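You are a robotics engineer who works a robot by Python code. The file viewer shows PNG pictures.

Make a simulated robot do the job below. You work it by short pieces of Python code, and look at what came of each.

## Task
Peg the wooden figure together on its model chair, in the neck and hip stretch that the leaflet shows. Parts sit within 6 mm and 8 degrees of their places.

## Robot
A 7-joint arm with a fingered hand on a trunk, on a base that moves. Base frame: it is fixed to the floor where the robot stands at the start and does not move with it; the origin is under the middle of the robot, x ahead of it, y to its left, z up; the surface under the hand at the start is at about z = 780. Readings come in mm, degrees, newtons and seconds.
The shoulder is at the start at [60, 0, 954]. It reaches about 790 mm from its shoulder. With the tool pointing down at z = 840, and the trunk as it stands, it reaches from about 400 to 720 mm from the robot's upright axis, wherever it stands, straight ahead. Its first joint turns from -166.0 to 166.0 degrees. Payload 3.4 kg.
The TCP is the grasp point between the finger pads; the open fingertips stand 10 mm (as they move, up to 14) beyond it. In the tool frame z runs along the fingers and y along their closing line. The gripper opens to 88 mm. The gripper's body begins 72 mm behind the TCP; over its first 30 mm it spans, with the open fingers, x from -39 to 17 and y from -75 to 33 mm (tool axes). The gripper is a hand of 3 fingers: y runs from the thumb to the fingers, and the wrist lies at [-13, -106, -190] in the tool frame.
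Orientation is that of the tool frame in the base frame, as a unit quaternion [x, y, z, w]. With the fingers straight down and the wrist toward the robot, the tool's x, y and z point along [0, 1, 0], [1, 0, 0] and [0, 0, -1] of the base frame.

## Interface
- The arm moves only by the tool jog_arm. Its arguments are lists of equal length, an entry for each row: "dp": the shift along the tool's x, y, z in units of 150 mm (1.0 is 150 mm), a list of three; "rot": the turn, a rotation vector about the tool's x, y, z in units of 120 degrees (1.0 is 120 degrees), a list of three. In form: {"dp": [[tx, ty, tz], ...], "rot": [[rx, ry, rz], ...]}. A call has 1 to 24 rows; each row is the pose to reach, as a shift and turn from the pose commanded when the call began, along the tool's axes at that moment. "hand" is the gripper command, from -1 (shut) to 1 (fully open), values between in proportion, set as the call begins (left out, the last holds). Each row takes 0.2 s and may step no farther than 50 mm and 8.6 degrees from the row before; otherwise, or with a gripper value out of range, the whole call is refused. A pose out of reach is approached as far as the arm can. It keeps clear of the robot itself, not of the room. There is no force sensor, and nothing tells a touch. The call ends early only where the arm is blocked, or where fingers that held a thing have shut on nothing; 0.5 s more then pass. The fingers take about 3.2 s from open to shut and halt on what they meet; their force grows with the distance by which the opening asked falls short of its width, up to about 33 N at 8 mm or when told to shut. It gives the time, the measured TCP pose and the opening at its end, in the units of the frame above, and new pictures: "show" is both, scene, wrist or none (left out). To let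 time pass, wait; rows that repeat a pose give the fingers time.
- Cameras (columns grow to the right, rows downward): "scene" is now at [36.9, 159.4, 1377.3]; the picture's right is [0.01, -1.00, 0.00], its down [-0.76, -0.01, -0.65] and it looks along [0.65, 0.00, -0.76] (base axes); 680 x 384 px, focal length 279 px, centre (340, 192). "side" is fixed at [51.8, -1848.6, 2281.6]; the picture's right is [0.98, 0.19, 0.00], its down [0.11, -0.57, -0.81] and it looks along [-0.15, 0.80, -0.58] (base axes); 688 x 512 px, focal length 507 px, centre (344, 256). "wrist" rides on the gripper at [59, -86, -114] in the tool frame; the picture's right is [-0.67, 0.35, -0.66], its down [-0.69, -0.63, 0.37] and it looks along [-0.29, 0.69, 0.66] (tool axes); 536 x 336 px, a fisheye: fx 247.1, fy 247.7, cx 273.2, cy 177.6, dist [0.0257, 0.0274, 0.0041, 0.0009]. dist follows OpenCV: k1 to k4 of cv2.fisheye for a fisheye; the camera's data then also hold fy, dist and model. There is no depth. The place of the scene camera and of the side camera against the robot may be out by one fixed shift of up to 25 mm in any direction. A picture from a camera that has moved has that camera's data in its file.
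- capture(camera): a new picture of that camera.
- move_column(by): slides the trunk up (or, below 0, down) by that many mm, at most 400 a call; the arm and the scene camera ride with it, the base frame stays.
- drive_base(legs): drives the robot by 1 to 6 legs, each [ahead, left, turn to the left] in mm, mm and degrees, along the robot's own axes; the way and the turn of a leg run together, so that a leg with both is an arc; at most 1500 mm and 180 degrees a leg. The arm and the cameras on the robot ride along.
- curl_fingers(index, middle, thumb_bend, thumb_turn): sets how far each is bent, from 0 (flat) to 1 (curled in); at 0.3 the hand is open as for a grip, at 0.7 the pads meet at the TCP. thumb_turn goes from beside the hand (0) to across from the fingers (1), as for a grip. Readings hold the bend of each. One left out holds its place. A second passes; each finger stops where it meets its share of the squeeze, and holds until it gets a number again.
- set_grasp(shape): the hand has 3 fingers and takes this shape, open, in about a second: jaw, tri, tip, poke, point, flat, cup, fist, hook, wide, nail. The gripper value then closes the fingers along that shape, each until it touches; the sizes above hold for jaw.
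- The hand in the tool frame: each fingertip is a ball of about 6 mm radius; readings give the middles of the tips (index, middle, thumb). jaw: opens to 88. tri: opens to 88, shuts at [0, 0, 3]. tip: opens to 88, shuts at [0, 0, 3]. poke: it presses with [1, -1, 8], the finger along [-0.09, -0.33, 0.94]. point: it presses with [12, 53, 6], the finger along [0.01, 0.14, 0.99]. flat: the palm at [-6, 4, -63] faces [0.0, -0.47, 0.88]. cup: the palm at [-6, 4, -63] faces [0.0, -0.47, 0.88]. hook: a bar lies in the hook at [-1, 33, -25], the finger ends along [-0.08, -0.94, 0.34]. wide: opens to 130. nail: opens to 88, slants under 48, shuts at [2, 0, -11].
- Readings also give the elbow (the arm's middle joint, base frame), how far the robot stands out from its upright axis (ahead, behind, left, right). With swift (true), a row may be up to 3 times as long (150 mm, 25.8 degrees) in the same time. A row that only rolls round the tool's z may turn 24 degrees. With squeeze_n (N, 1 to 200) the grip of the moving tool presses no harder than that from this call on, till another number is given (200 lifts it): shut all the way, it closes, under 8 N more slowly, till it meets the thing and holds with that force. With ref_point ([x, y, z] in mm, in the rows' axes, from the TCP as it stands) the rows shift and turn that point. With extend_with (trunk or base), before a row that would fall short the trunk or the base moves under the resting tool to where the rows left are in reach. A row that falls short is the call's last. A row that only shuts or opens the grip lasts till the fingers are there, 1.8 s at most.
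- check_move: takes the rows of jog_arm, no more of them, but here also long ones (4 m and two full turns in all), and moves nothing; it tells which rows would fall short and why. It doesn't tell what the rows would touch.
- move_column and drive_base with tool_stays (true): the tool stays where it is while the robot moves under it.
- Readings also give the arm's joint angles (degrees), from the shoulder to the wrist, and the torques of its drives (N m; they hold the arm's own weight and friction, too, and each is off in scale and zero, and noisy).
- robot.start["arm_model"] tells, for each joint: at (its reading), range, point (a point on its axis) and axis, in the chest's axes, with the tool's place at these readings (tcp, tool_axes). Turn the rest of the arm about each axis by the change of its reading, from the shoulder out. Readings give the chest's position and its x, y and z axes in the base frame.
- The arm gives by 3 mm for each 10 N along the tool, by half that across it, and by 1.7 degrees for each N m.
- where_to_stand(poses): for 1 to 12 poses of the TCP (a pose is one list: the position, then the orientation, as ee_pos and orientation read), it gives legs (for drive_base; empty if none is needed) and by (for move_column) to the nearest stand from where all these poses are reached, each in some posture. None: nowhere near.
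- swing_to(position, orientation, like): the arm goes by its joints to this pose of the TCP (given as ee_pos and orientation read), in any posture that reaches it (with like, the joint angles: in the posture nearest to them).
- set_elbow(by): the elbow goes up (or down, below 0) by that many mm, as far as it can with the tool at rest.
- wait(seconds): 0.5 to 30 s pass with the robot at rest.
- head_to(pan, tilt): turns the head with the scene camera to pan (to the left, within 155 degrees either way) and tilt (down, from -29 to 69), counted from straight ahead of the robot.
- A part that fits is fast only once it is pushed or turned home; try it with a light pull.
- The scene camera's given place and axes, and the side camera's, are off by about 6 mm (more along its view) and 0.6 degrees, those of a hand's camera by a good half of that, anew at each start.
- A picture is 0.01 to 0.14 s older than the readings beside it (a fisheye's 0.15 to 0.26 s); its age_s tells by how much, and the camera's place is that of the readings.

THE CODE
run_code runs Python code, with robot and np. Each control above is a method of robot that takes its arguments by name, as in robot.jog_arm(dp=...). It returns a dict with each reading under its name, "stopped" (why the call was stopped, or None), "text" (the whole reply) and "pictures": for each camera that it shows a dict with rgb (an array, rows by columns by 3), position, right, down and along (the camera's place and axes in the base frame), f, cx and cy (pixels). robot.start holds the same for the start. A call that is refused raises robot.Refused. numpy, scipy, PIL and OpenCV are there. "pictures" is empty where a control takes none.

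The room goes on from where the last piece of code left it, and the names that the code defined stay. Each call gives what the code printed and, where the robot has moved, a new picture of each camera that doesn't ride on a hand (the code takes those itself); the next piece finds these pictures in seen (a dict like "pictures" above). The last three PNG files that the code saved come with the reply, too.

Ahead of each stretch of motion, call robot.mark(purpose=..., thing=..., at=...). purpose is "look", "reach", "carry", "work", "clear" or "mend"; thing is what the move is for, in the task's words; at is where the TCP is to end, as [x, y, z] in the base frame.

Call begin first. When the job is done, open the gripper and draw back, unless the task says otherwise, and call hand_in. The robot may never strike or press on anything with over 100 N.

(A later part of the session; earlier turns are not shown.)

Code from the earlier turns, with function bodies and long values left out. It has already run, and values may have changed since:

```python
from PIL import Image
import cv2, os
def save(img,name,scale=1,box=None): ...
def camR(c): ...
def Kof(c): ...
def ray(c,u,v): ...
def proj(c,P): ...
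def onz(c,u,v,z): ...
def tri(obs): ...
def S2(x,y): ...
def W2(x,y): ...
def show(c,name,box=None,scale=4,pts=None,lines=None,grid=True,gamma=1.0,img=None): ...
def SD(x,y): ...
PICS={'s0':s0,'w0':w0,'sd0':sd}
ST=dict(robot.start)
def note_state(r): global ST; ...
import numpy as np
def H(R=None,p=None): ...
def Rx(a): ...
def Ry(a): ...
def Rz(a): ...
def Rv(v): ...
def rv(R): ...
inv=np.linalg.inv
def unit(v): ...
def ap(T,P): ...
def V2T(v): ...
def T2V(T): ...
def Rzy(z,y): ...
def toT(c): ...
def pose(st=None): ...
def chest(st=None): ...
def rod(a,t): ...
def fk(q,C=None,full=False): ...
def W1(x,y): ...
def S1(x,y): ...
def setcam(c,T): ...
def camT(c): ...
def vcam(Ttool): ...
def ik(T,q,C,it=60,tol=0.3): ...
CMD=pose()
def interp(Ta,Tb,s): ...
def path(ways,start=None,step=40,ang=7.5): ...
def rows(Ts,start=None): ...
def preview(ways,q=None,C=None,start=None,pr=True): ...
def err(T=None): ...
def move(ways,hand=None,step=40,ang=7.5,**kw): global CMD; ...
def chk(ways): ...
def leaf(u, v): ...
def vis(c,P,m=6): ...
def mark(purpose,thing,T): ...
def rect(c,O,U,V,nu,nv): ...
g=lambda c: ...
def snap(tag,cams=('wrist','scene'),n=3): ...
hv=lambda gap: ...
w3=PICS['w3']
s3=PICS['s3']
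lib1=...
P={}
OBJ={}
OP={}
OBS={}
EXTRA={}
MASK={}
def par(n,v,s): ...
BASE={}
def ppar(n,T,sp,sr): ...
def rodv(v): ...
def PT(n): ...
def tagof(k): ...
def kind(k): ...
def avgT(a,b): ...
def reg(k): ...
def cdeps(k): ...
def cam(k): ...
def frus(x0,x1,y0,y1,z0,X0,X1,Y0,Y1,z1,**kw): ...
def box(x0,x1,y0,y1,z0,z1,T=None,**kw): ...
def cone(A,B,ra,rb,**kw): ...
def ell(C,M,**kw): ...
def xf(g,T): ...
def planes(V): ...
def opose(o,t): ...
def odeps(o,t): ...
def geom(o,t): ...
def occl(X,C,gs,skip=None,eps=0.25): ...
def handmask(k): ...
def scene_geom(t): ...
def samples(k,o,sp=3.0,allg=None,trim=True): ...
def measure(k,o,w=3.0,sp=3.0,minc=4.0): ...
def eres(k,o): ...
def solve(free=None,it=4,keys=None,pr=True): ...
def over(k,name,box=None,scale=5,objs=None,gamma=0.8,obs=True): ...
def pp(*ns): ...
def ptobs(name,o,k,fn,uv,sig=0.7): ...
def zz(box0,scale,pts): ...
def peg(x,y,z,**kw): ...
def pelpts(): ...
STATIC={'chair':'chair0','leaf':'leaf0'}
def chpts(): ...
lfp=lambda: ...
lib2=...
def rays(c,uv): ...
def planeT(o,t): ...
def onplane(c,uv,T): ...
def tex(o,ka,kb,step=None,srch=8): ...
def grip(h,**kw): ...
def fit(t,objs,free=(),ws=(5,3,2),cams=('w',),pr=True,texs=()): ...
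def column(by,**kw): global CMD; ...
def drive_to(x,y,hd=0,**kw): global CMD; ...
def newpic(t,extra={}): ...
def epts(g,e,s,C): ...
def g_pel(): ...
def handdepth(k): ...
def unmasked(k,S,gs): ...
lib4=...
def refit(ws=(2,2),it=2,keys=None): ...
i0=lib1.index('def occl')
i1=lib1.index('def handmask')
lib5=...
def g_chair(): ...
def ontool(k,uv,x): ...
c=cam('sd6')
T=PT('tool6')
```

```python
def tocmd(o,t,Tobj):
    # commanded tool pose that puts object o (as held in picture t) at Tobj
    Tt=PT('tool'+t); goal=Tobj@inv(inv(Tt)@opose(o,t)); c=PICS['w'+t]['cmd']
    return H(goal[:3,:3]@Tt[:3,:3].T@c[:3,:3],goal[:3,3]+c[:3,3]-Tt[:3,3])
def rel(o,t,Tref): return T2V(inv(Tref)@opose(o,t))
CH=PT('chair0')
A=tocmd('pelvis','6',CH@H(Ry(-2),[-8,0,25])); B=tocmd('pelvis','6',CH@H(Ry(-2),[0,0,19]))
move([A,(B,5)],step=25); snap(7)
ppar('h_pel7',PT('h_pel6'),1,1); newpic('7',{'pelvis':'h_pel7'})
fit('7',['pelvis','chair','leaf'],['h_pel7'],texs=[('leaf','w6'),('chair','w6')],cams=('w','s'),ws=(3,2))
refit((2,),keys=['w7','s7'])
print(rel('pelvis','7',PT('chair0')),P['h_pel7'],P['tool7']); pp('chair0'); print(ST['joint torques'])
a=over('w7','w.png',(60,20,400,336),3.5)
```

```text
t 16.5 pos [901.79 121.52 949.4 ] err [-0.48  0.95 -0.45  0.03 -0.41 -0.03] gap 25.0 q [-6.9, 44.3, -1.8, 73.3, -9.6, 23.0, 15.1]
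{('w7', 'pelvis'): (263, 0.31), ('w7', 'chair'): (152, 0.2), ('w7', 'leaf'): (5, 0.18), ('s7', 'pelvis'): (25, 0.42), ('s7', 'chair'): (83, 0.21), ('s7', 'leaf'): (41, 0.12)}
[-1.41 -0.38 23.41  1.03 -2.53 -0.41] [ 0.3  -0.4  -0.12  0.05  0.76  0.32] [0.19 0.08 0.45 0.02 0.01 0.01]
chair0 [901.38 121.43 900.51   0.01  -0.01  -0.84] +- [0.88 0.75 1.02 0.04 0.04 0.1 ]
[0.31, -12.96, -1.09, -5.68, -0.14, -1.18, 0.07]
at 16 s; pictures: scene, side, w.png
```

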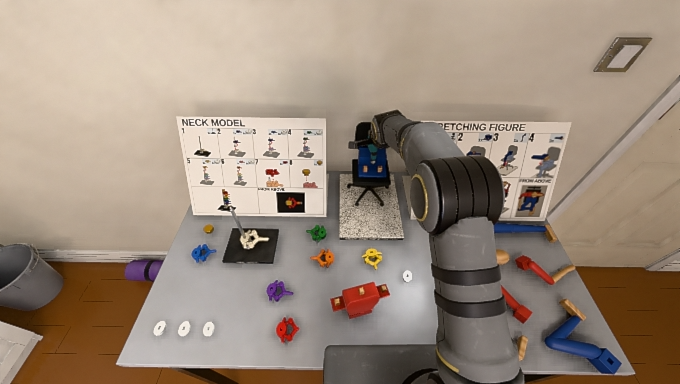

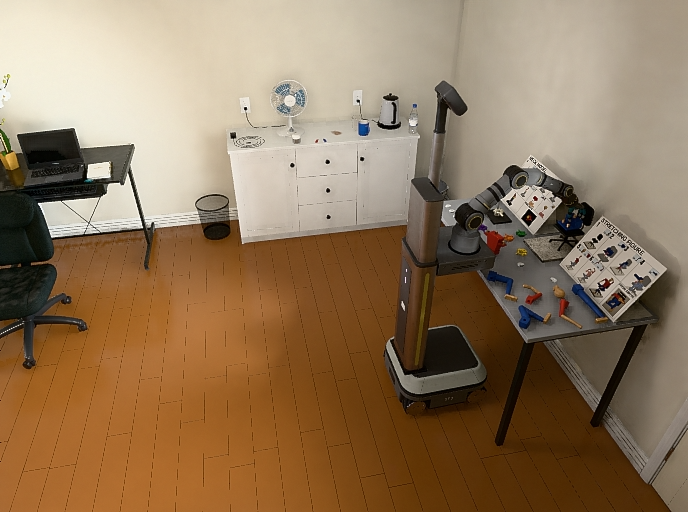

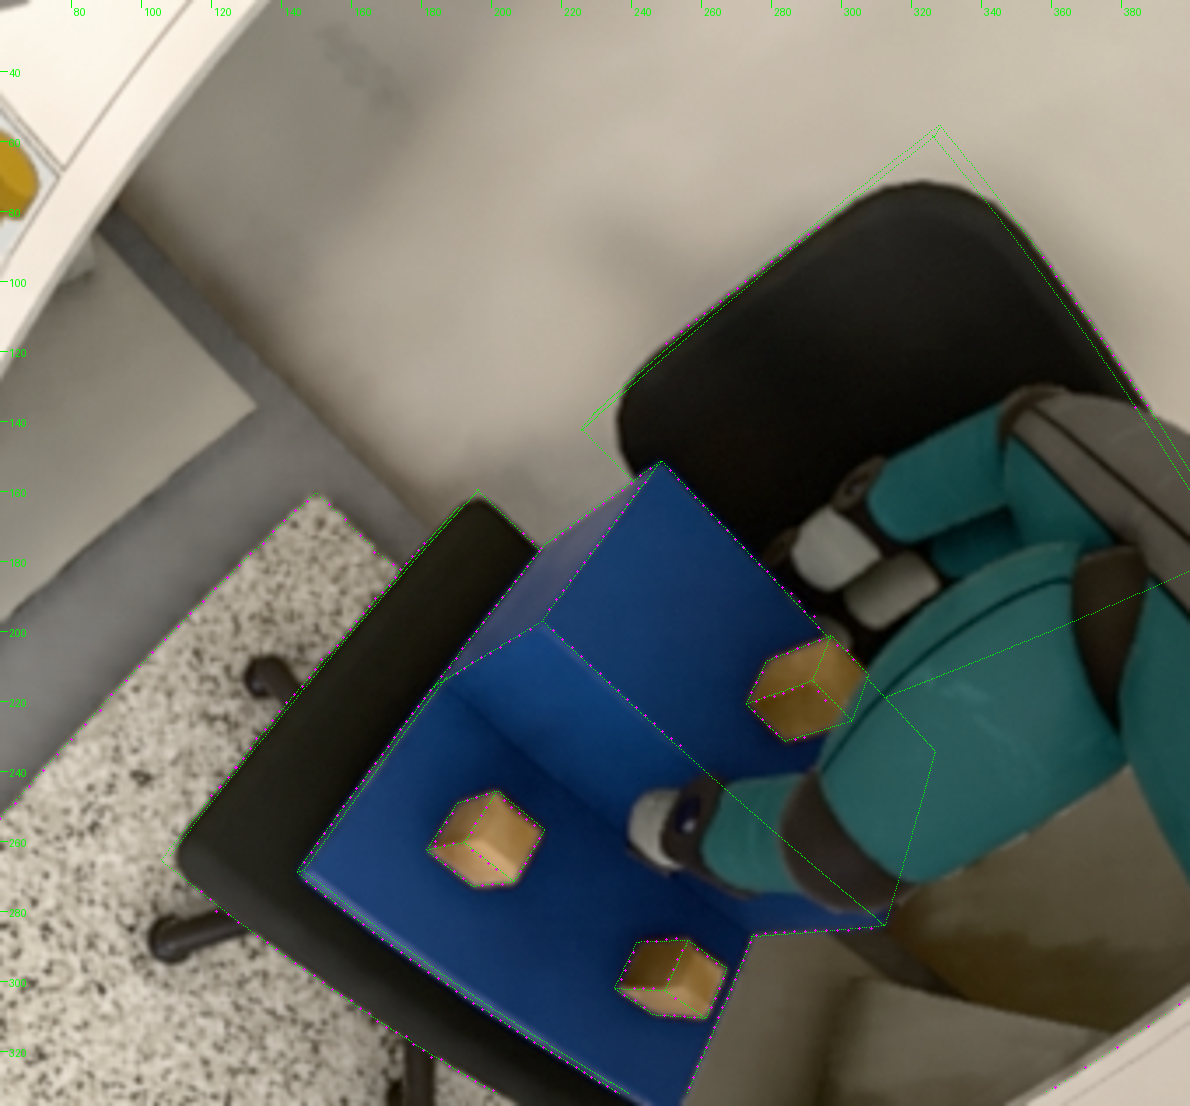

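```python
refit((2,2))
print(rel('pelvis','7',PT('chair0'))); pp('chair0','ch','TC','zt')
CH=PT('chair0')
A=tocmd('pelvis','7',CH@H(Ry(-2),[0,0,18])); B=tocmd('pelvis','7',CH@H(Ry(-2),[0,0,11]))
move([(A,3),(B,2.5)]); snap(8)
ppar('h_pel8',PT('h_pel7'),2,2); newpic('8',{'pelvis':'h_pel8'})
fit('8',['pelvis','chair'],['h_pel8'],texs=[('chair','w7')],ws=(5,3,2))
print(rel('pelvis','8',PT('chair0')),P['h_pel8'],P['tool8']); print(ST['joint torques'],ST['fingertips'])
a=over('w8','w.png',(60,20,400,336),3)
```

```text
[-1.07 -0.34 23.    1.02 -2.55 -0.41]
chair0 [901.05 121.41 900.89   0.01  -0.01  -0.84] +- [0.88 0.75 1.02 0.04 0.04 0.1 ]
ch [ 67.25  38.4   56.32  13.2  189.13  71.51  94.45 104.54  14.62  49.34   8.95  49.37  24.67 125.04] +- [0.59 0.56 0.17 0.93 0.56 0.82 0.19 0.59 0.2  1.09 1.09 0.24 0.91 0.82]
TC [  58.47  -88.24 -113.66  -41.13   46.49  130.65] +- [0.59 0.62 0.84 0.09 0.07 0.09]
zt [781.72] +- [0.83]
t 17.8 pos [904.28 121.94 937.2 ] err [ 0.69  0.57 -0.61 -0.13 -0.62  0.12] gap 25.0 q [-8.0, 46.1, -2.7, 72.1, -10.3, 22.9, 15.5]
{('w8', 'pelvis'): (265, 0.3), ('w8', 'chair'): (193, 0.36)}
[-1.08  0.21 12.86 -0.3  -2.34 -0.06] [-0.07 -0.05 -0.44 -0.17 -0.25 -0.  ] [-1.91  0.84  1.33  0.09 -0.01 -0.15]
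[0.14, -12.69, -0.79, -5.65, -0.06, -1.21, 0.06] [[4.5, 20.8, 2.8], [-10.0, 21.0, 2.9], [-0.4, -24.7, 3.2]]
at 18 s; pictures: scene, side, w.png
```

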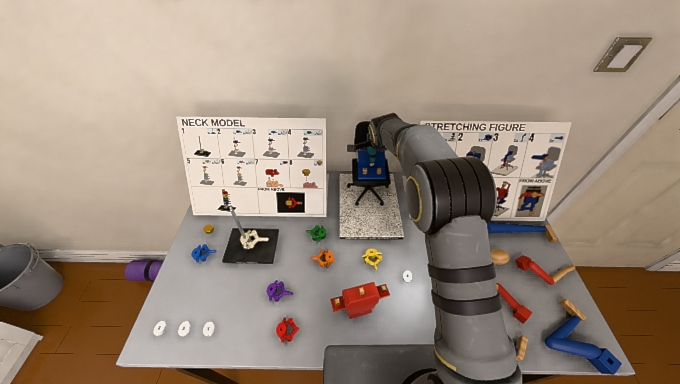

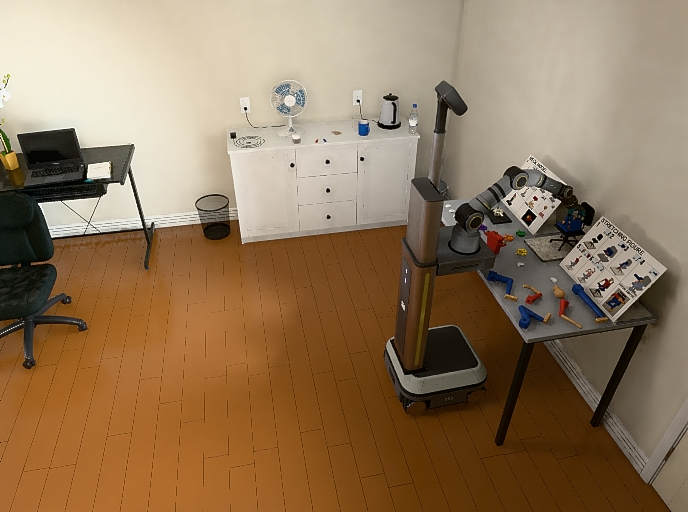

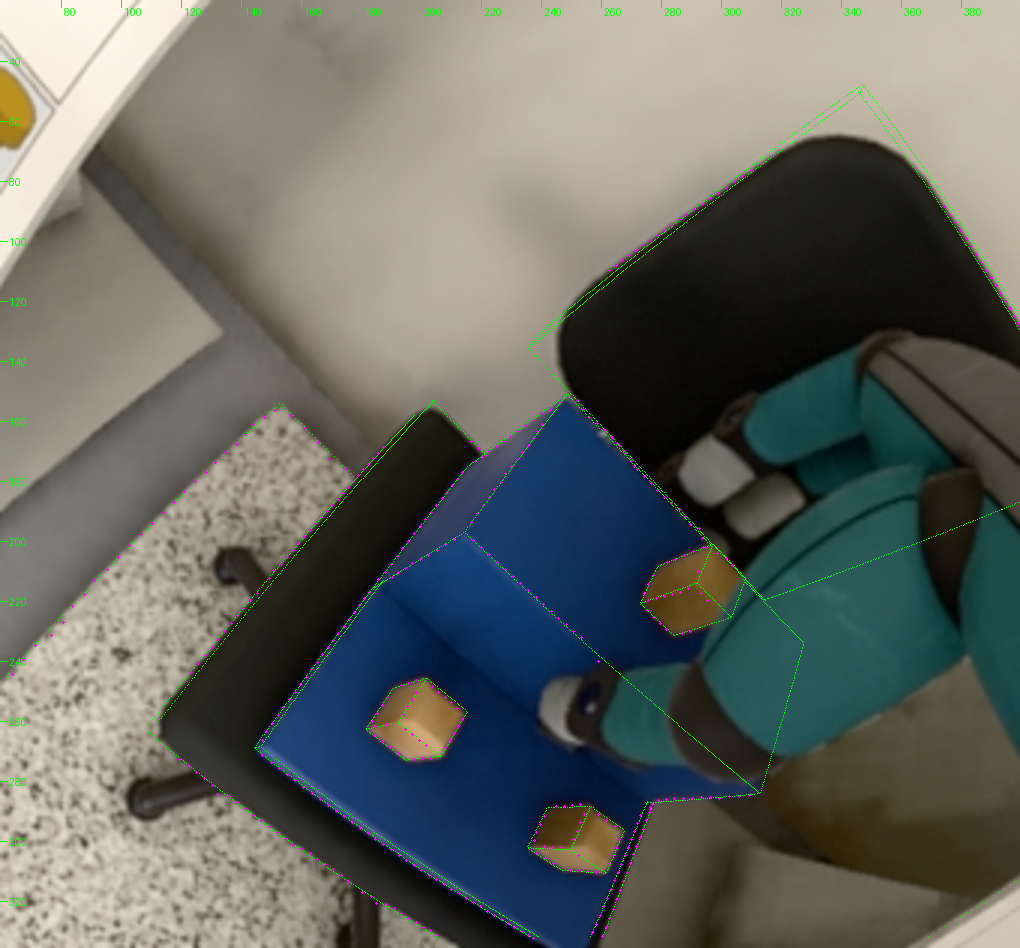

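```python
def held(t,o,prev,texs=(),objs=None,ref=None,ws=(5,3,2),cams=('w',),sp=2,sr=3):
    n='h_%s%s'%(o,t); ppar(n,inv(PT('tool'+prev))@opose(o,prev),sp,sr); newpic(t,{o:n})
    fit(t,[o]+list(objs or STATIC),[n],texs=texs,ws=ws,cams=cams,pr=False)
    print('rel',rel(o,t,ref) if ref is not None else T2V(opose(o,t)),'slip',P[n],'tool',P['tool'+t][:3],'res',{oo:round(float(np.median(np.abs(eres(k,oo)))),2) for k,oo in OBS if k=='w'+t}); print('tq',ST['joint torques'])
B=tocmd('pelvis','7',CH@H(Ry(-1.5),[0,0,4]))
move([(B,2.5)]); snap(9,('wrist',))
held('9','pelvis','8',[('chair','w7')],ref=CH)
```

```text
t 18.7 pos [905.59 123.66 934.1 ] err [ 1.77  2.29  3.31 -0.26 -0.93 -0.04] gap 25.0 q [-8.1, 46.9, -2.9, 71.8, -10.4, 22.6, 15.7]
rel [-1.06  0.23  6.08 -0.09 -2.1  -0.03] slip [ 0.06  0.3   0.4   0.13  0.38 -0.04] tool [-2.45 -0.6   0.21] res {'pelvis': 0.29, 'chair': 0.27, 'leaf': 0.03}
tq [0.23, -10.64, -0.9, -4.34, -0.04, -0.75, 0.04]
at 19 s; pictures: scene, side
```

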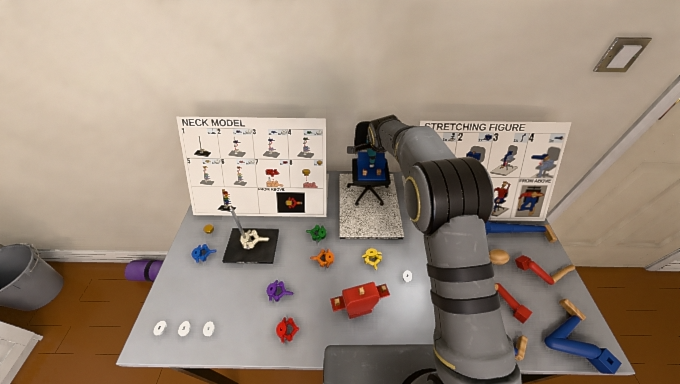

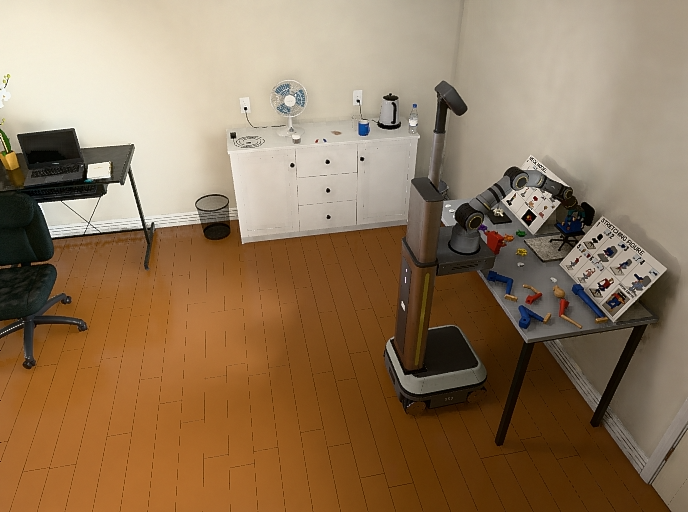

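```python
B=tocmd('pelvis','7',CH@H(Ry(0),[-0.3,0,-3.5]))
mark('work','press the pelvis home on the chair peg',B)
move([(B,2.5)]); snap(10,('wrist',))
held('10','pelvis','9',[('chair','w7')],ref=CH)
```

```text
t 19.8 pos [903.77 122.28 928.9 ] err [-0.43  0.91  5.69  0.06 -1.67 -0.14] gap 24.8 q [-7.7, 48.2, -2.4, 70.1, -10.1, 23.9, 15.3]
rel [-1.34  0.22  3.36  0.25  0.33 -0.04] slip [-0.13  0.09 -0.2   1.67  0.05 -0.19] tool [-2.2  -0.02  0.71] res {'pelvis': 0.29, 'chair': 0.32, 'leaf': 0.93}
tq [0.04, -6.36, -0.73, -2.1, -0.01, 0.0, -0.02]
at 20 s; pictures: scene, side
```

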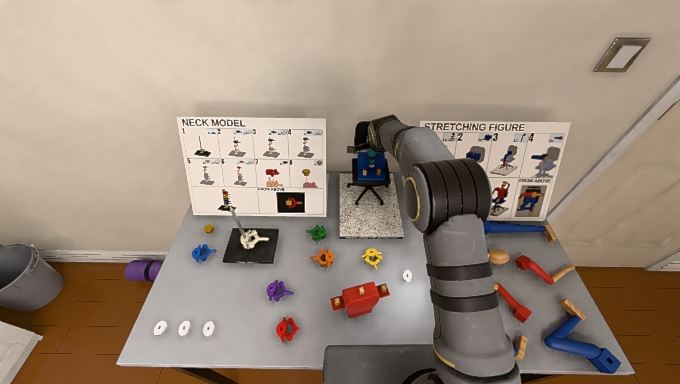

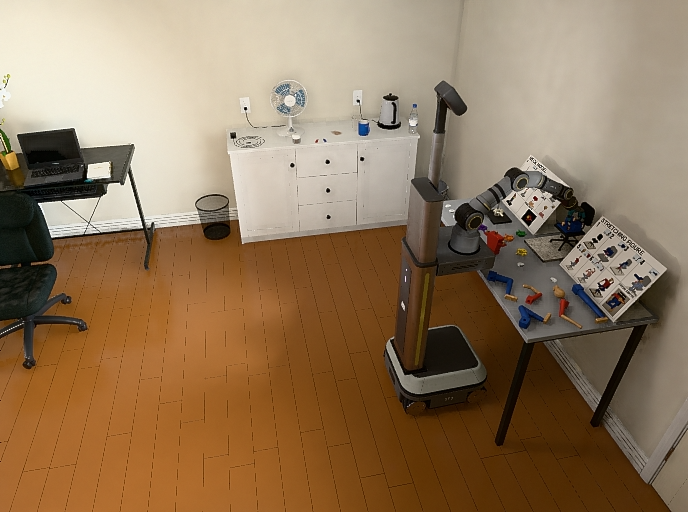

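```python
B2=H(None,[0,0,-6])@CMD
move([(B2,3)]); snap(11,('wrist',))
held('11','pelvis','10',[('chair','w7')],ref=CH)
```

```text
t 20.8 pos [904.86 123.   928.3 ] err [ 0.65  1.63 11.09  0.02 -1.83 -0.14] gap 24.8 q [-7.8, 48.6, -2.6, 69.9, -10.1, 23.6, 15.5]
rel [-1.48  0.21  2.58  0.22  1.07  0.02] slip [-0.21 -0.18 -0.93  0.85  0.03 -0.13] tool [-2.41  0.32  0.19] res {'pelvis': 0.29, 'chair': 0.31, 'leaf': 0.96}
tq [0.38, -0.8, -0.21, 0.99, 0.09, 0.42, -0.08]
at 21 s; pictures: scene, side
```

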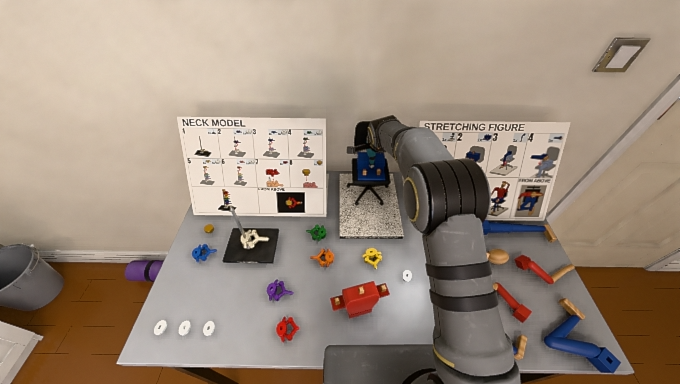

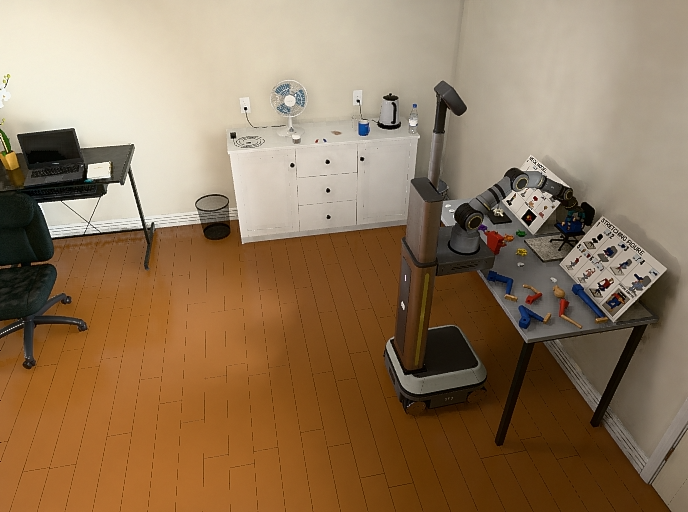

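```python
B2=tocmd('pelvis','7',CH@H(Ry(-1.2),[-0.6,0,-14]))
move([(B2,3)]); snap(12,('wrist',))
held('12','pelvis','11',[('chair','w7')],ref=CH)
B3=tocmd('pelvis','7',CH@H(Ry(-0.5),[-0.6,0,3.0]))
mark('work','light pull on the pelvis',B3)
move([(B3,6)]); snap(13,('wrist',))
held('13','pelvis','12',[('chair','w7')],ref=CH)
```

```text
t 21.7 pos [905.7  123.17 926.3 ] err [ 2.34  1.79 13.53 -0.23 -1.48 -0.29] gap 25.1 q [-8.3, 48.4, -3.2, 70.9, -10.4, 21.9, 16.1]
rel [ 1.51  0.2   2.57  0.24  0.87 -0.07] slip [ 0.01 -0.59 -1.54  0.67  0.09  0.04] tool [-0.06 -0.57  0.39] res {'pelvis': 0.29, 'chair': 0.26, 'leaf': 2.21}
tq [0.24, 1.67, -0.37, 3.58, 0.03, 1.32, -0.07]
t 22.9 pos [904.45 122.08 928.4 ] err [ 0.78  0.71 -1.34 -0.03 -0.82 -0.05] gap 24.5 q [-7.7, 47.8, -2.4, 70.6, -10.0, 23.9, 15.2]
rel [ 1.05  0.13  2.54  0.23  1.22 -0.33] slip [ 0.26  0.66  0.9  -0.99 -0.06  0.51] tool [-0.39 -0.06 -0.84] res {'pelvis': 0.3, 'chair': 0.37, 'leaf': 2.61}
tq [-0.3, -14.01, -0.64, -6.24, -0.06, -0.68, 0.03]
at 23 s; pictures: scene, side
```

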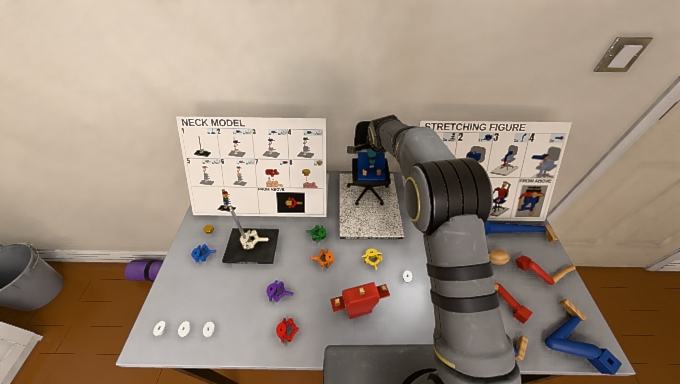

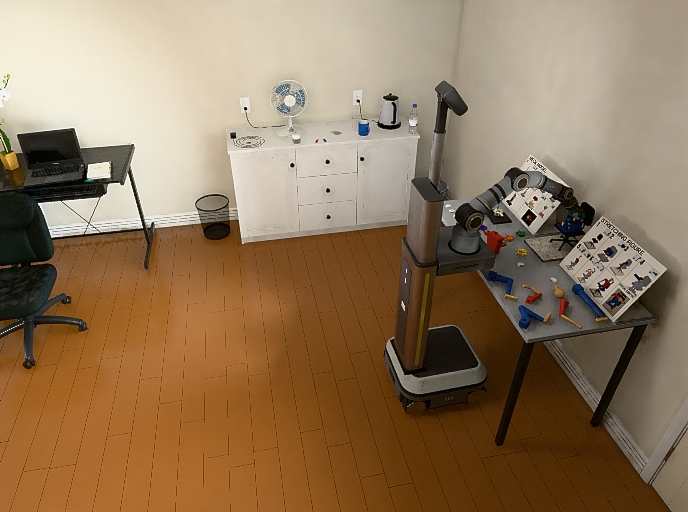

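```python
a=over('w11','w.png',(0,0,536,336),2.4); a=over('w13','w2.png',(0,0,536,336),2.4)
def gray(k): 
    a=cv2.cvtColor(np.asarray(PICS[k]['rgb']),cv2.COLOR_RGB2GRAY).astype(np.float32); return a*110/a.mean()
def anag(a,b,name,box=None,scale=2.4): show(PICS[a],name,box,scale,img=np.stack([gray(a),gray(b),gray(b)],-1).clip(0,255),gamma=0.7)
anag('w11','w13','w3.png')
for t in ('7','8','9','10','11','12','13'): print(t,P['tool'+t],PT('tool'+t)[:3,3],BASE['tool'+t][:3,3],PICS['w'+t]['cmd'][:3,3],fk(PICS['w'+t]['st']['joint angles'],chest(PICS['w7']['st']))[:3,3],[len(EXTRA[n][0]()) for n in EXTRA if n.endswith('w'+t)])
```

```text
7 [0.21 0.1  0.43 0.02 0.01 0.01] [902.19 121.93 950.13] [901.98 121.83 949.71] [902.27 120.56 949.85] [903.01 120.59 948.69] []
8 [-1.91  0.84  1.33  0.09 -0.01 -0.15] [902.43 123.05 939.52] [904.33 122.21 938.19] [903.59 121.37 937.81] [905.08 123.3  938.37] []
9 [-2.45 -0.6   0.21  0.07 -0.04 -0.16] [902.17 123.11 933.12] [904.63 123.71 932.91] [903.82 121.37 930.79] [905.68 122.69 932.56] []
10 [-2.2  -0.02  0.71  0.08 -0.06 -0.11] [902.17 123.09 930.17] [904.37 123.1  929.47] [904.2  121.37 923.21] [906.91 122.97 927.78] []
11 [-2.41  0.32  0.19  0.11 -0.05 -0.12] [902.19 123.29 928.46] [904.6  122.98 928.27] [904.2  121.37 917.21] [907.95 122.62 925.52] []
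12 [-0.06 -0.57  0.39  0.18 -0.02 -0.13] [905.46 123.21 926.97] [905.52 123.78 926.58] [903.35 121.38 912.77] [908.72 123.17 924.23] []
13 [-0.39 -0.06 -0.84  0.09 -0.02 -0.09] [904.86 122.91 927.76] [905.25 122.97 928.6 ] [903.67 121.37 929.74] [905.32 122.87 928.57] []
at 23 s; pictures: w.png, w2.png, w3.png
```

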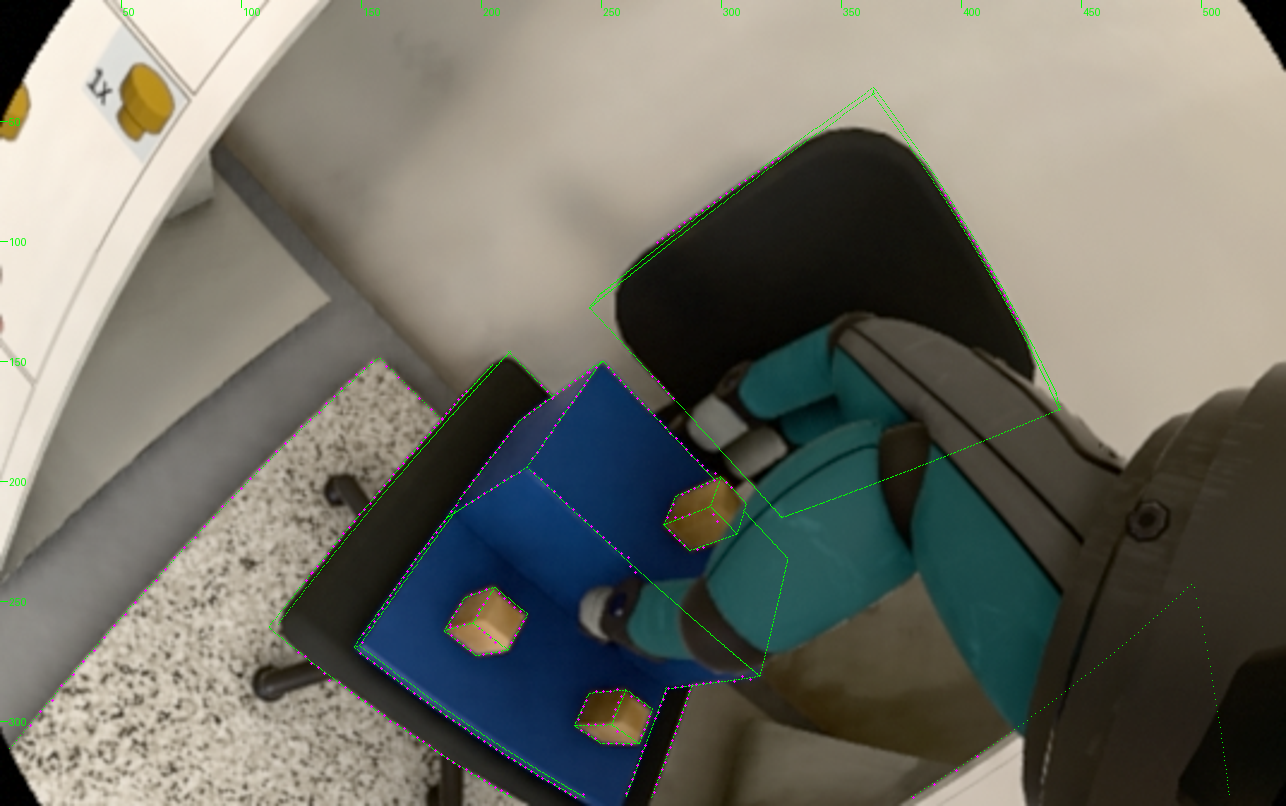

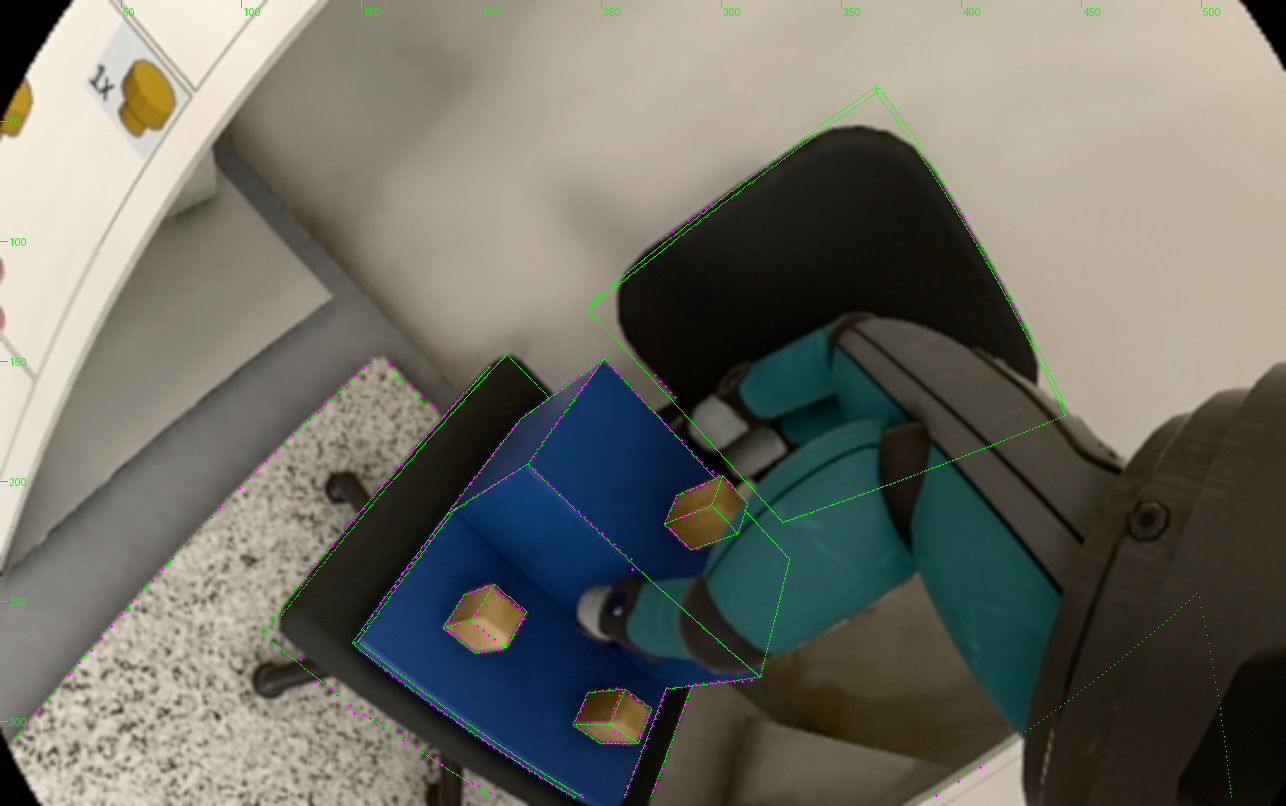

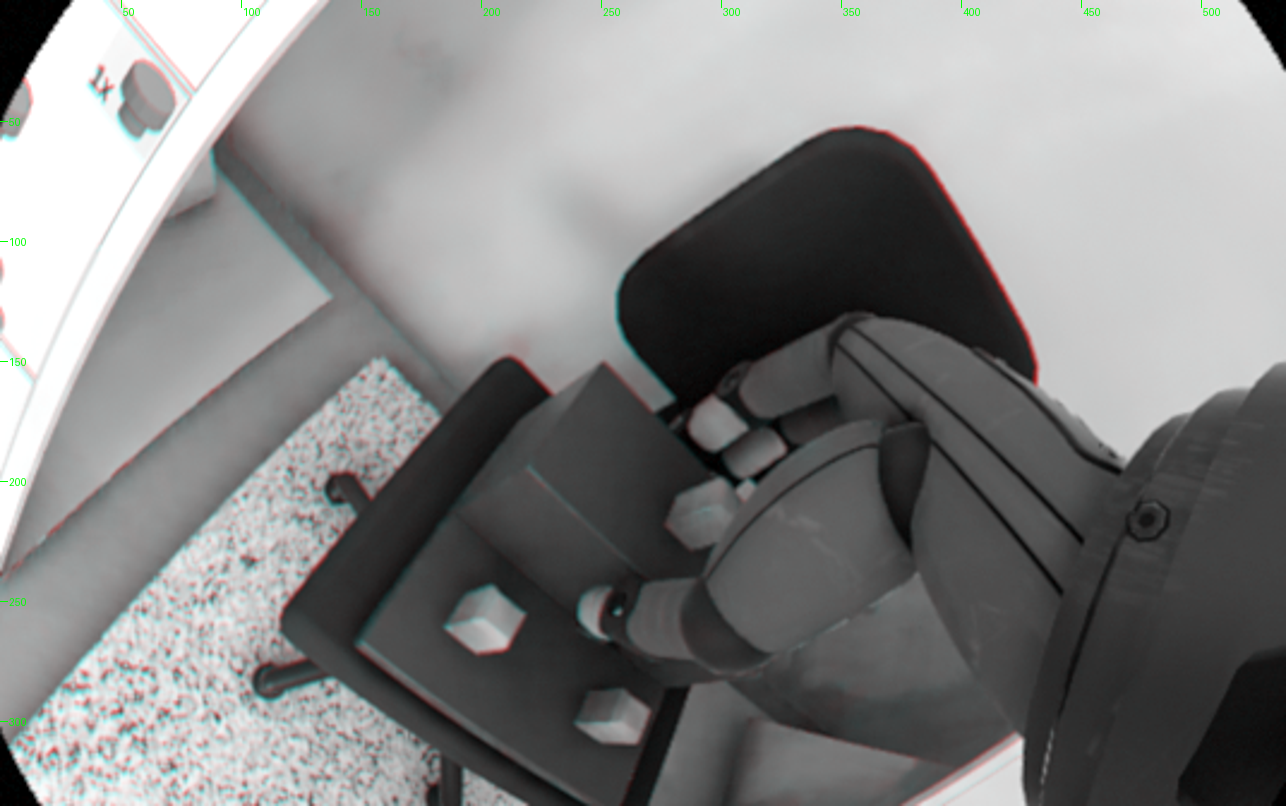

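```python
snap(13,('scene',))
def shift(a,b,box):
    A=gray(a)[box[1]:box[3],box[0]:box[2]];B=gray(b)[box[1]:box[3],box[0]:box[2]]
    W=np.eye(2,3,dtype=np.float32); cc,W=cv2.findTransformECC(A,B,W,cv2.MOTION_TRANSLATION,(3,100,1e-6),None,1); return W[:,2],round(cc,3)
for a,b in (('s6','s7'),('s7','s13')):
    print(a,b,'plate',shift(a,b,(335,210,408,245)),'leaf2',shift(a,b,(260,185,330,222)),'vert',shift(a,b,(305,245,390,272)))
i0=lib2.index('def planeT')
lib6=lib2[i0:].replace("(-v[4]+4,-75,-v[6]+4,v[6]-4)","(-v[4]-4,v[5]+4,-v[6]-4,v[6]+4)").replace("M.append(m);","""
        if o=='chair':
            Tc=opose(o,tagof(k)); lg=[xf(q,Tc) for q in chair_legs()]
            m&=~np.kron(occl(sub.reshape(-1,3),c['position'],lg).reshape(sub.shape[:2]),np.ones((4,4),bool))[:len(ys),:len(xs)]
        M.append(m);""")
open('lib6.py','w').write(lib6); exec(lib6)
Tc=inv(PT('chair0'))
for o in ([W1(381,234),(w3,411/2.5,64/2.5),(PICS['w6'],294/2.5,556/2.5)],[W1(445,302),(w3,508/2.5,160/2.5),(s3,270+445/6,50+603/6)],[W1(516,283),(w3,603/2.5,149/2.5),(s3,270+490/6,50+511/6)]):
    X,e=tri(o); print(ap(Tc,X),e)
```

```text
s6 s7 plate (array([ 0.14, -0.4 ], dtype=float32), 0.876) leaf2 (array([ 0.09, -0.07], dtype=float32), 0.996) vert (array([-0.02, -0.14], dtype=float32), 0.97)
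s7 s13 plate (array([ 0.12, -0.83], dtype=float32), 0.966) leaf2 (array([-0.05,  0.05], dtype=float32), 0.998) vert (array([0.02, 0.15], dtype=float32), 0.965)
[-71.02  39.59 -96.57] [array([0. , 0.4]), array([-0.2, -0.5]), array([ 0.2, -0.2])]
[-69.97 -40.68 -98.25] [array([-0. ,  0.6]), array([-0.1,  0.1]), array([-0.3, -0.4])]
[  0.93 -65.83 -93.53] [array([-0.1,  0.5]), array([-0.4,  0.1]), array([-0.1, -0.5])]
at 23 s; pictures: none, as the robot has not moved
```

```python
def chair_legs():
    return [cone([-17,0,-85],[-17+68*np.cos(a),68*np.sin(a),-94],10,10) for a in np.radians([0,72,144,216,288])]+[cone([-17,0,-90],[-17,0,0],12,12),cone([40,0,-20],[62,0,-20],6,6),cone([62,0,-20],[62,0,40],6,6)]
def flat(n,T,s=3,sr=1.5):
    ppar(n,T,[s,s,5],[0.05,0.05,sr])
    EXTRA['z_'+n]=(lambda:np.array([PT(n)[2,3]-PT('chair0')[2,3]])/0.1,[n,'chair0'],False)
for t,dx in (('7',0.5),('8',2.5),('9',3),('10',3),('11',3),('12',4),('13',3.5)):
    flat('chair'+t,H(None,[dx,0,0])@PT('chair0')); OP[('chair',t)]='chair'+t; P['tool'+t][:]=0
    fit(t,['pelvis','chair','leaf'],['chair'+t,OP[('pelvis',t)]],texs=[('chair','w6')]+([('chair','w7')] if t!='7' else []),ws=(3,2),pr=False,cams=('w','s'))
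for a,b in (('w6','w3'),('w6','w1'),('w6','w4')): print(tex('chair',a,b))
EXTRA.pop('tex_chair_w3_w6',None)
refit((2,2))
pp('chair0','ch','chr','TC')
for t in ('7','8','9','10','11','12','13'): print(t,rel('pelvis',t,opose('chair',t)),T2V(opose('chair',t))[[0,1,5]],P['tool'+t][:3],[len(EXTRA[n][0]()) for n in EXTRA if n.endswith('w'+t)])
```

```text
53
17
15
chair0 [900.1  120.83 901.69   0.03   0.04  -0.83] +- [0.7  0.63 0.77 0.04 0.04 0.1 ]
ch [ 66.43  39.14  56.5   13.86 188.05  71.79  94.42 105.41  14.68  49.43  11.66  49.45  23.32 123.14] +- [0.51 0.52 0.15 0.89 0.52 0.58 0.15 0.57 0.19 1.25 2.11 0.19 0.94 0.6 ]
chr [4.53 2.58 2.34 0.9 ] +- [0.99 1.48 1.15 1.64]
TC [  58.56  -87.9  -113.59  -41.07   46.37  130.69] +- [0.45 0.49 0.61 0.08 0.07 0.09]
7 [-0.34 -0.09 21.47  0.93 -2.56 -0.39] [899.95 120.8   -0.82] [-0.28 -0.22 -0.09] [12]
8 [-0.58  0.45 11.94 -0.49 -2.53 -0.2 ] [902.78 120.71  -0.44] [0.12 0.48 1.36] [14, 22]
9 [-0.53  0.31  4.71 -0.25 -2.13 -0.18] [902.93 121.71  -0.46] [-0.16 -0.13 -0.12] [14, 22]
10 [-0.8   0.27  2.    0.05  0.21 -0.23] [903.39 121.58  -0.44] [0.53 0.3  0.36] [14, 22]
11 [-0.96  0.27  1.22  0.01  0.98 -0.2 ] [903.6  121.23  -0.39] [ 0.5   0.3  -0.13] [14, 22]
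12 [-0.98  0.27  1.27 -0.03  0.81 -0.28] [903.9  121.73  -0.43] [0.1  0.03 0.16] [12, 20]
13 [-0.91  0.25  1.3   0.03  1.   -0.47] [903.78 121.35  -0.5 ] [ 0.18  0.14 -1.02] [14, 22]
at 23 s; pictures: none, as the robot has not moved
```

```python
move([(H(None,[0,0.5,2.5])@CMD,3)]); snap(14,('wrist',))
def held(t,o,prev,ref=None,ws=(5,3,2),cams=('w',),sp=2,sr=3,cs=1.0,texs=None):
    n='h_%s%s'%(o,t); ppar(n,inv(PT('tool'+prev))@opose(o,prev),sp,sr)
    flat('chair'+t,opose('chair',prev),cs,cs*0.5); STATIC['chair']='chair'+t; newpic(t,{o:n})
    fit(t,[o]+list(STATIC),[n,'chair'+t],texs=texs or [('chair','w6'),('chair','w3'),('leaf','w3')],ws=ws,cams=cams,pr=False)
    print('rel',rel(o,t,opose('chair',t)@(np.eye(4) if ref is None else ref)),'slip',P[n],'tool',P['tool'+t][:3],'chair',T2V(opose('chair',t))[[0,1,5]],'res',{k+oo:round(float(np.median(np.abs(eres(k,oo)))),2) for k,oo in OBS if tagof(k)==t}); print('tq',ST['joint torques'])
held('14','pelvis','13')
```

```text
t 23.3 pos [904.45 122.08 928.5 ] err [ 0.78  0.21 -3.74 -0.09 -0.72 -0.05] gap 24.5 q [-7.8, 47.8, -2.5, 70.5, -10.1, 24.1, 15.3]
rel [-0.9   0.06  1.14  0.12  1.04 -0.63] slip [-0.05  0.07  0.07 -0.08  0.02 -0.03] tool [ 0.13  0.11 -0.58] chair [903.83 121.28  -0.4 ] res {'w14pelvis': 0.23, 'w14chair': 0.32, 'w14leaf': 0.13}
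tq [-0.79, -16.4, 0.05, -6.98, 0.06, -0.94, 0.01]
at 23 s; pictures: scene, side
```

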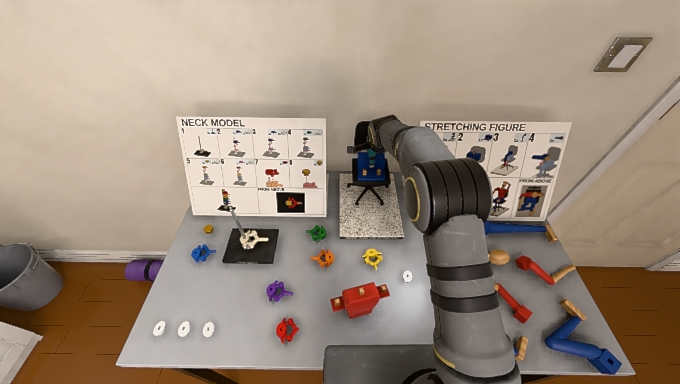

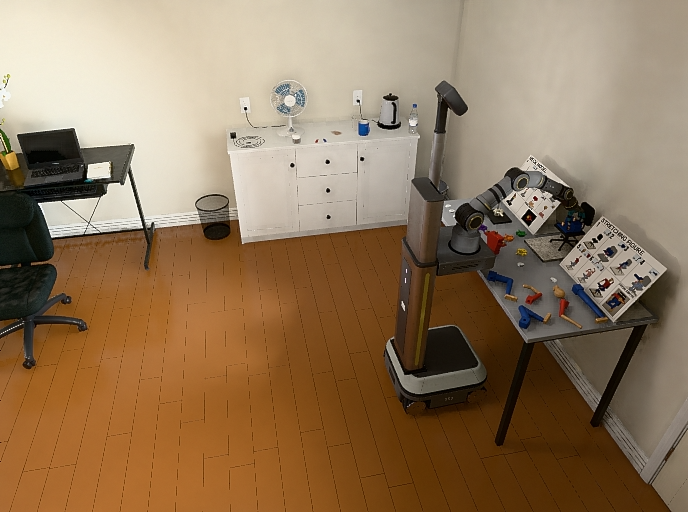

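```python
A=H(None,[-6,0,-3.0])@CMD
mark('mend','ease the model chair back to its place',A)
move([(A,3)])
up=H(Ry(-8)@A[:3,:3],A[:3,3]+[-3,0,8]); up2=H(Ry(-10)@A[:3,:3],A[:3,3]+[-5,0,45]); up3=H(Ry(-10)@A[:3,:3],A[:3,3]+[-50,-20,70])
mark('clear','pelvis',up3)
grip(hv(46))
move([(up,8),(up2,20),up3]); snap(15)
flat('chair15',H(None,[-2,0,0])@PT('chair14'),3,1); STATIC['chair']='chair15'
# parts mounted on the chair: pose relative to the chair
def opose(o,t):
    n=OP[(o,t)]
    return PT('tool'+t)@PT(n) if n.startswith('h_') else (PT(OP[('chair',t)])@PT(n) if n.startswith('m_') else PT(n))
def odeps(o,t):
    n=OP[(o,t)]; return [n]+(['tool'+t] if n.startswith('h_') else [OP[('chair',t)]] if n.startswith('m_') else [])+OBJ[o][1]
ppar('m_pelvis',inv(opose('chair','14'))@opose('pelvis','14'),1,1); STATIC['pelvis']='m_pelvis'; newpic('15')
fit('15',list(STATIC),['chair15','m_pelvis'],texs=[('chair','w6'),('chair','w3'),('leaf','w3')],cams=('w','s'))
pp('chair15','m_pelvis'); a=over('w15','w.png',(60,20,400,336),3)
```

```text
t 24.2 pos [903.1  122.25 928.9 ] err [ 5.43  0.37 -0.34 -0.06 -0.98 -0.14] gap 24.5 q [-8.0, 47.0, -2.7, 72.0, -10.2, 23.3, 15.5]
t 25.6 stopped None gap 48.8 tips [[5.4, 29.9, 2.8], [-9.2, 29.9, 2.4], [-0.1, -30.9, 2.2]] err [-0.68  1.67 -2.24  0.05 -0.09 -0.15]
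t 27.6 pos [849.66 103.02 997.2 ] err [ 1.99  1.15 -2.04 -0.04 -0.21  0.05] gap 46.6 q [-11.5, 25.2, -8.3, 98.0, -12.7, 9.8, 17.8]
{('w15', 'chair'): (159, 0.2), ('w15', 'leaf'): (10, 0.27), ('w15', 'pelvis'): (218, 0.36), ('s15', 'chair'): (108, 0.14), ('s15', 'leaf'): (25, 0.17), ('s15', 'pelvis'): (21, 0.09), 'z_chair15': (1, 0.17), 'tex_chair_w6_w15': (48, 0.09), 'tex_chair_w3_w15': (60, 0.22), 'tex_leaf_w3_w15': (26, 0.29)}
chair15 [902.44 121.61 901.68  -0.     0.07  -0.17] +- [0.31 0.26 0.09 0.04 0.05 0.08]
m_pelvis [-1.63  0.12  1.16  0.12  1.64 -0.11] +- [0.23 0.16 0.23 0.25 0.25 0.19]
at 28 s; pictures: scene, side, w.png
```

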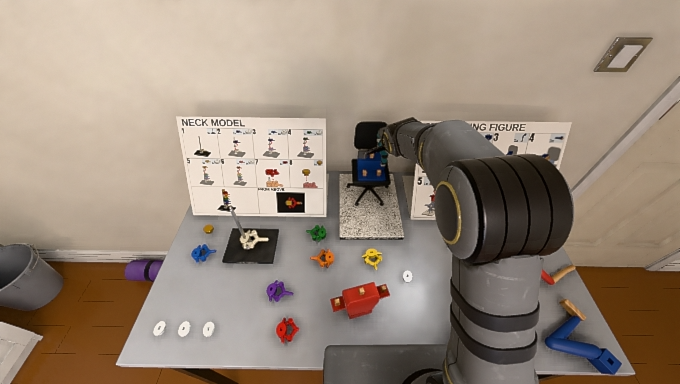

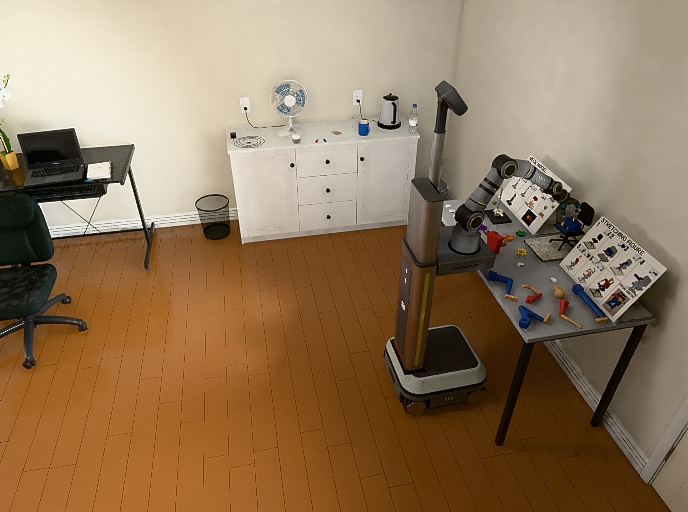

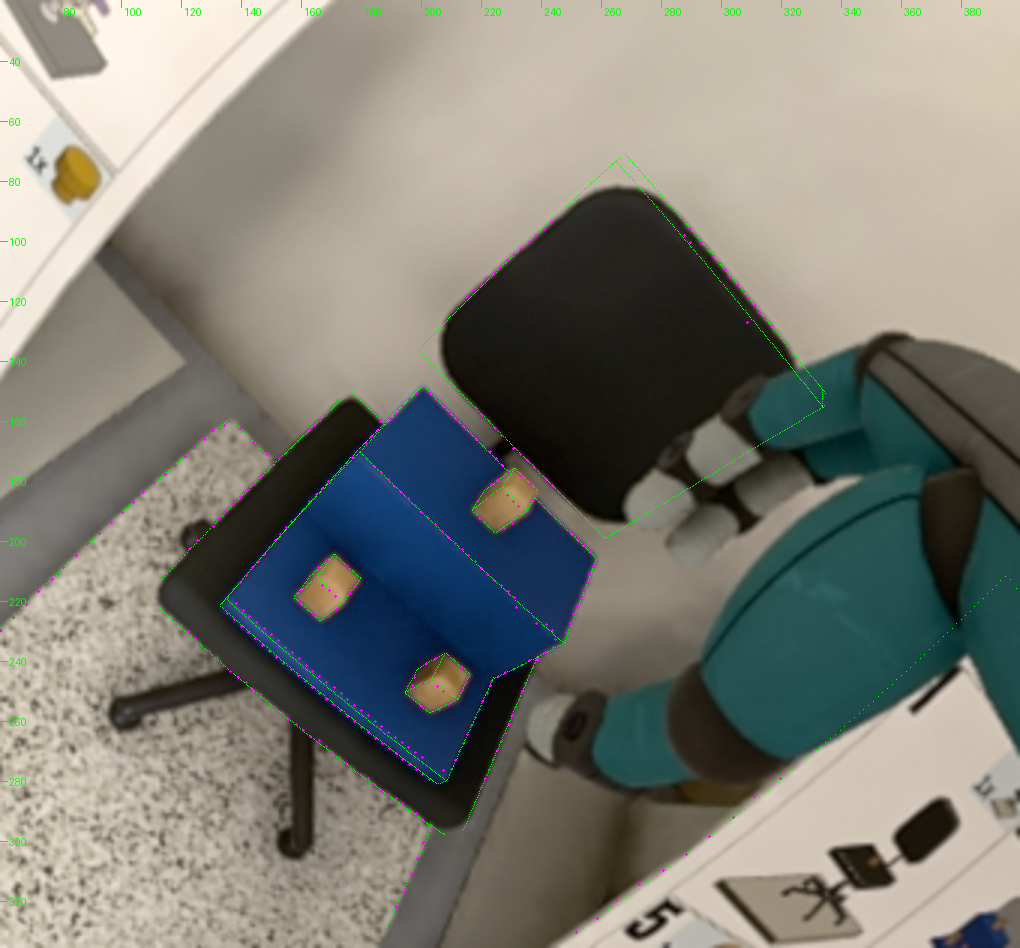

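```python
def multi(items,name,ov=False,gamma=0.7,objs=None):
    ims=[]
    for k,b,s in items:
        if ov: over(k,'tmp.bmp',b,s,objs=objs,gamma=gamma)
        else: show(cam(k),'tmp.bmp',b,s,gamma=gamma)
        ims.append(Image.open('tmp.bmp').copy())
    W=sum(i.width for i in ims); Hh=max(i.height for i in ims); o=Image.new('RGB',(W,Hh)); x=0
    for i in ims: o.paste(i,(x,0)); x+=i.width
    o.save(name)
show(cam('w0'),'a.png',(25,130,285,320),5.5,gamma=0.7)
show(cam('s1'),'b.png',(380,180,590,305),7,gamma=0.7)
show(cam('sd0'),'c.png',(480,260,590,335),12,gamma=0.7)
```

```text
at 28 s; pictures: a.png, b.png, c.png
```

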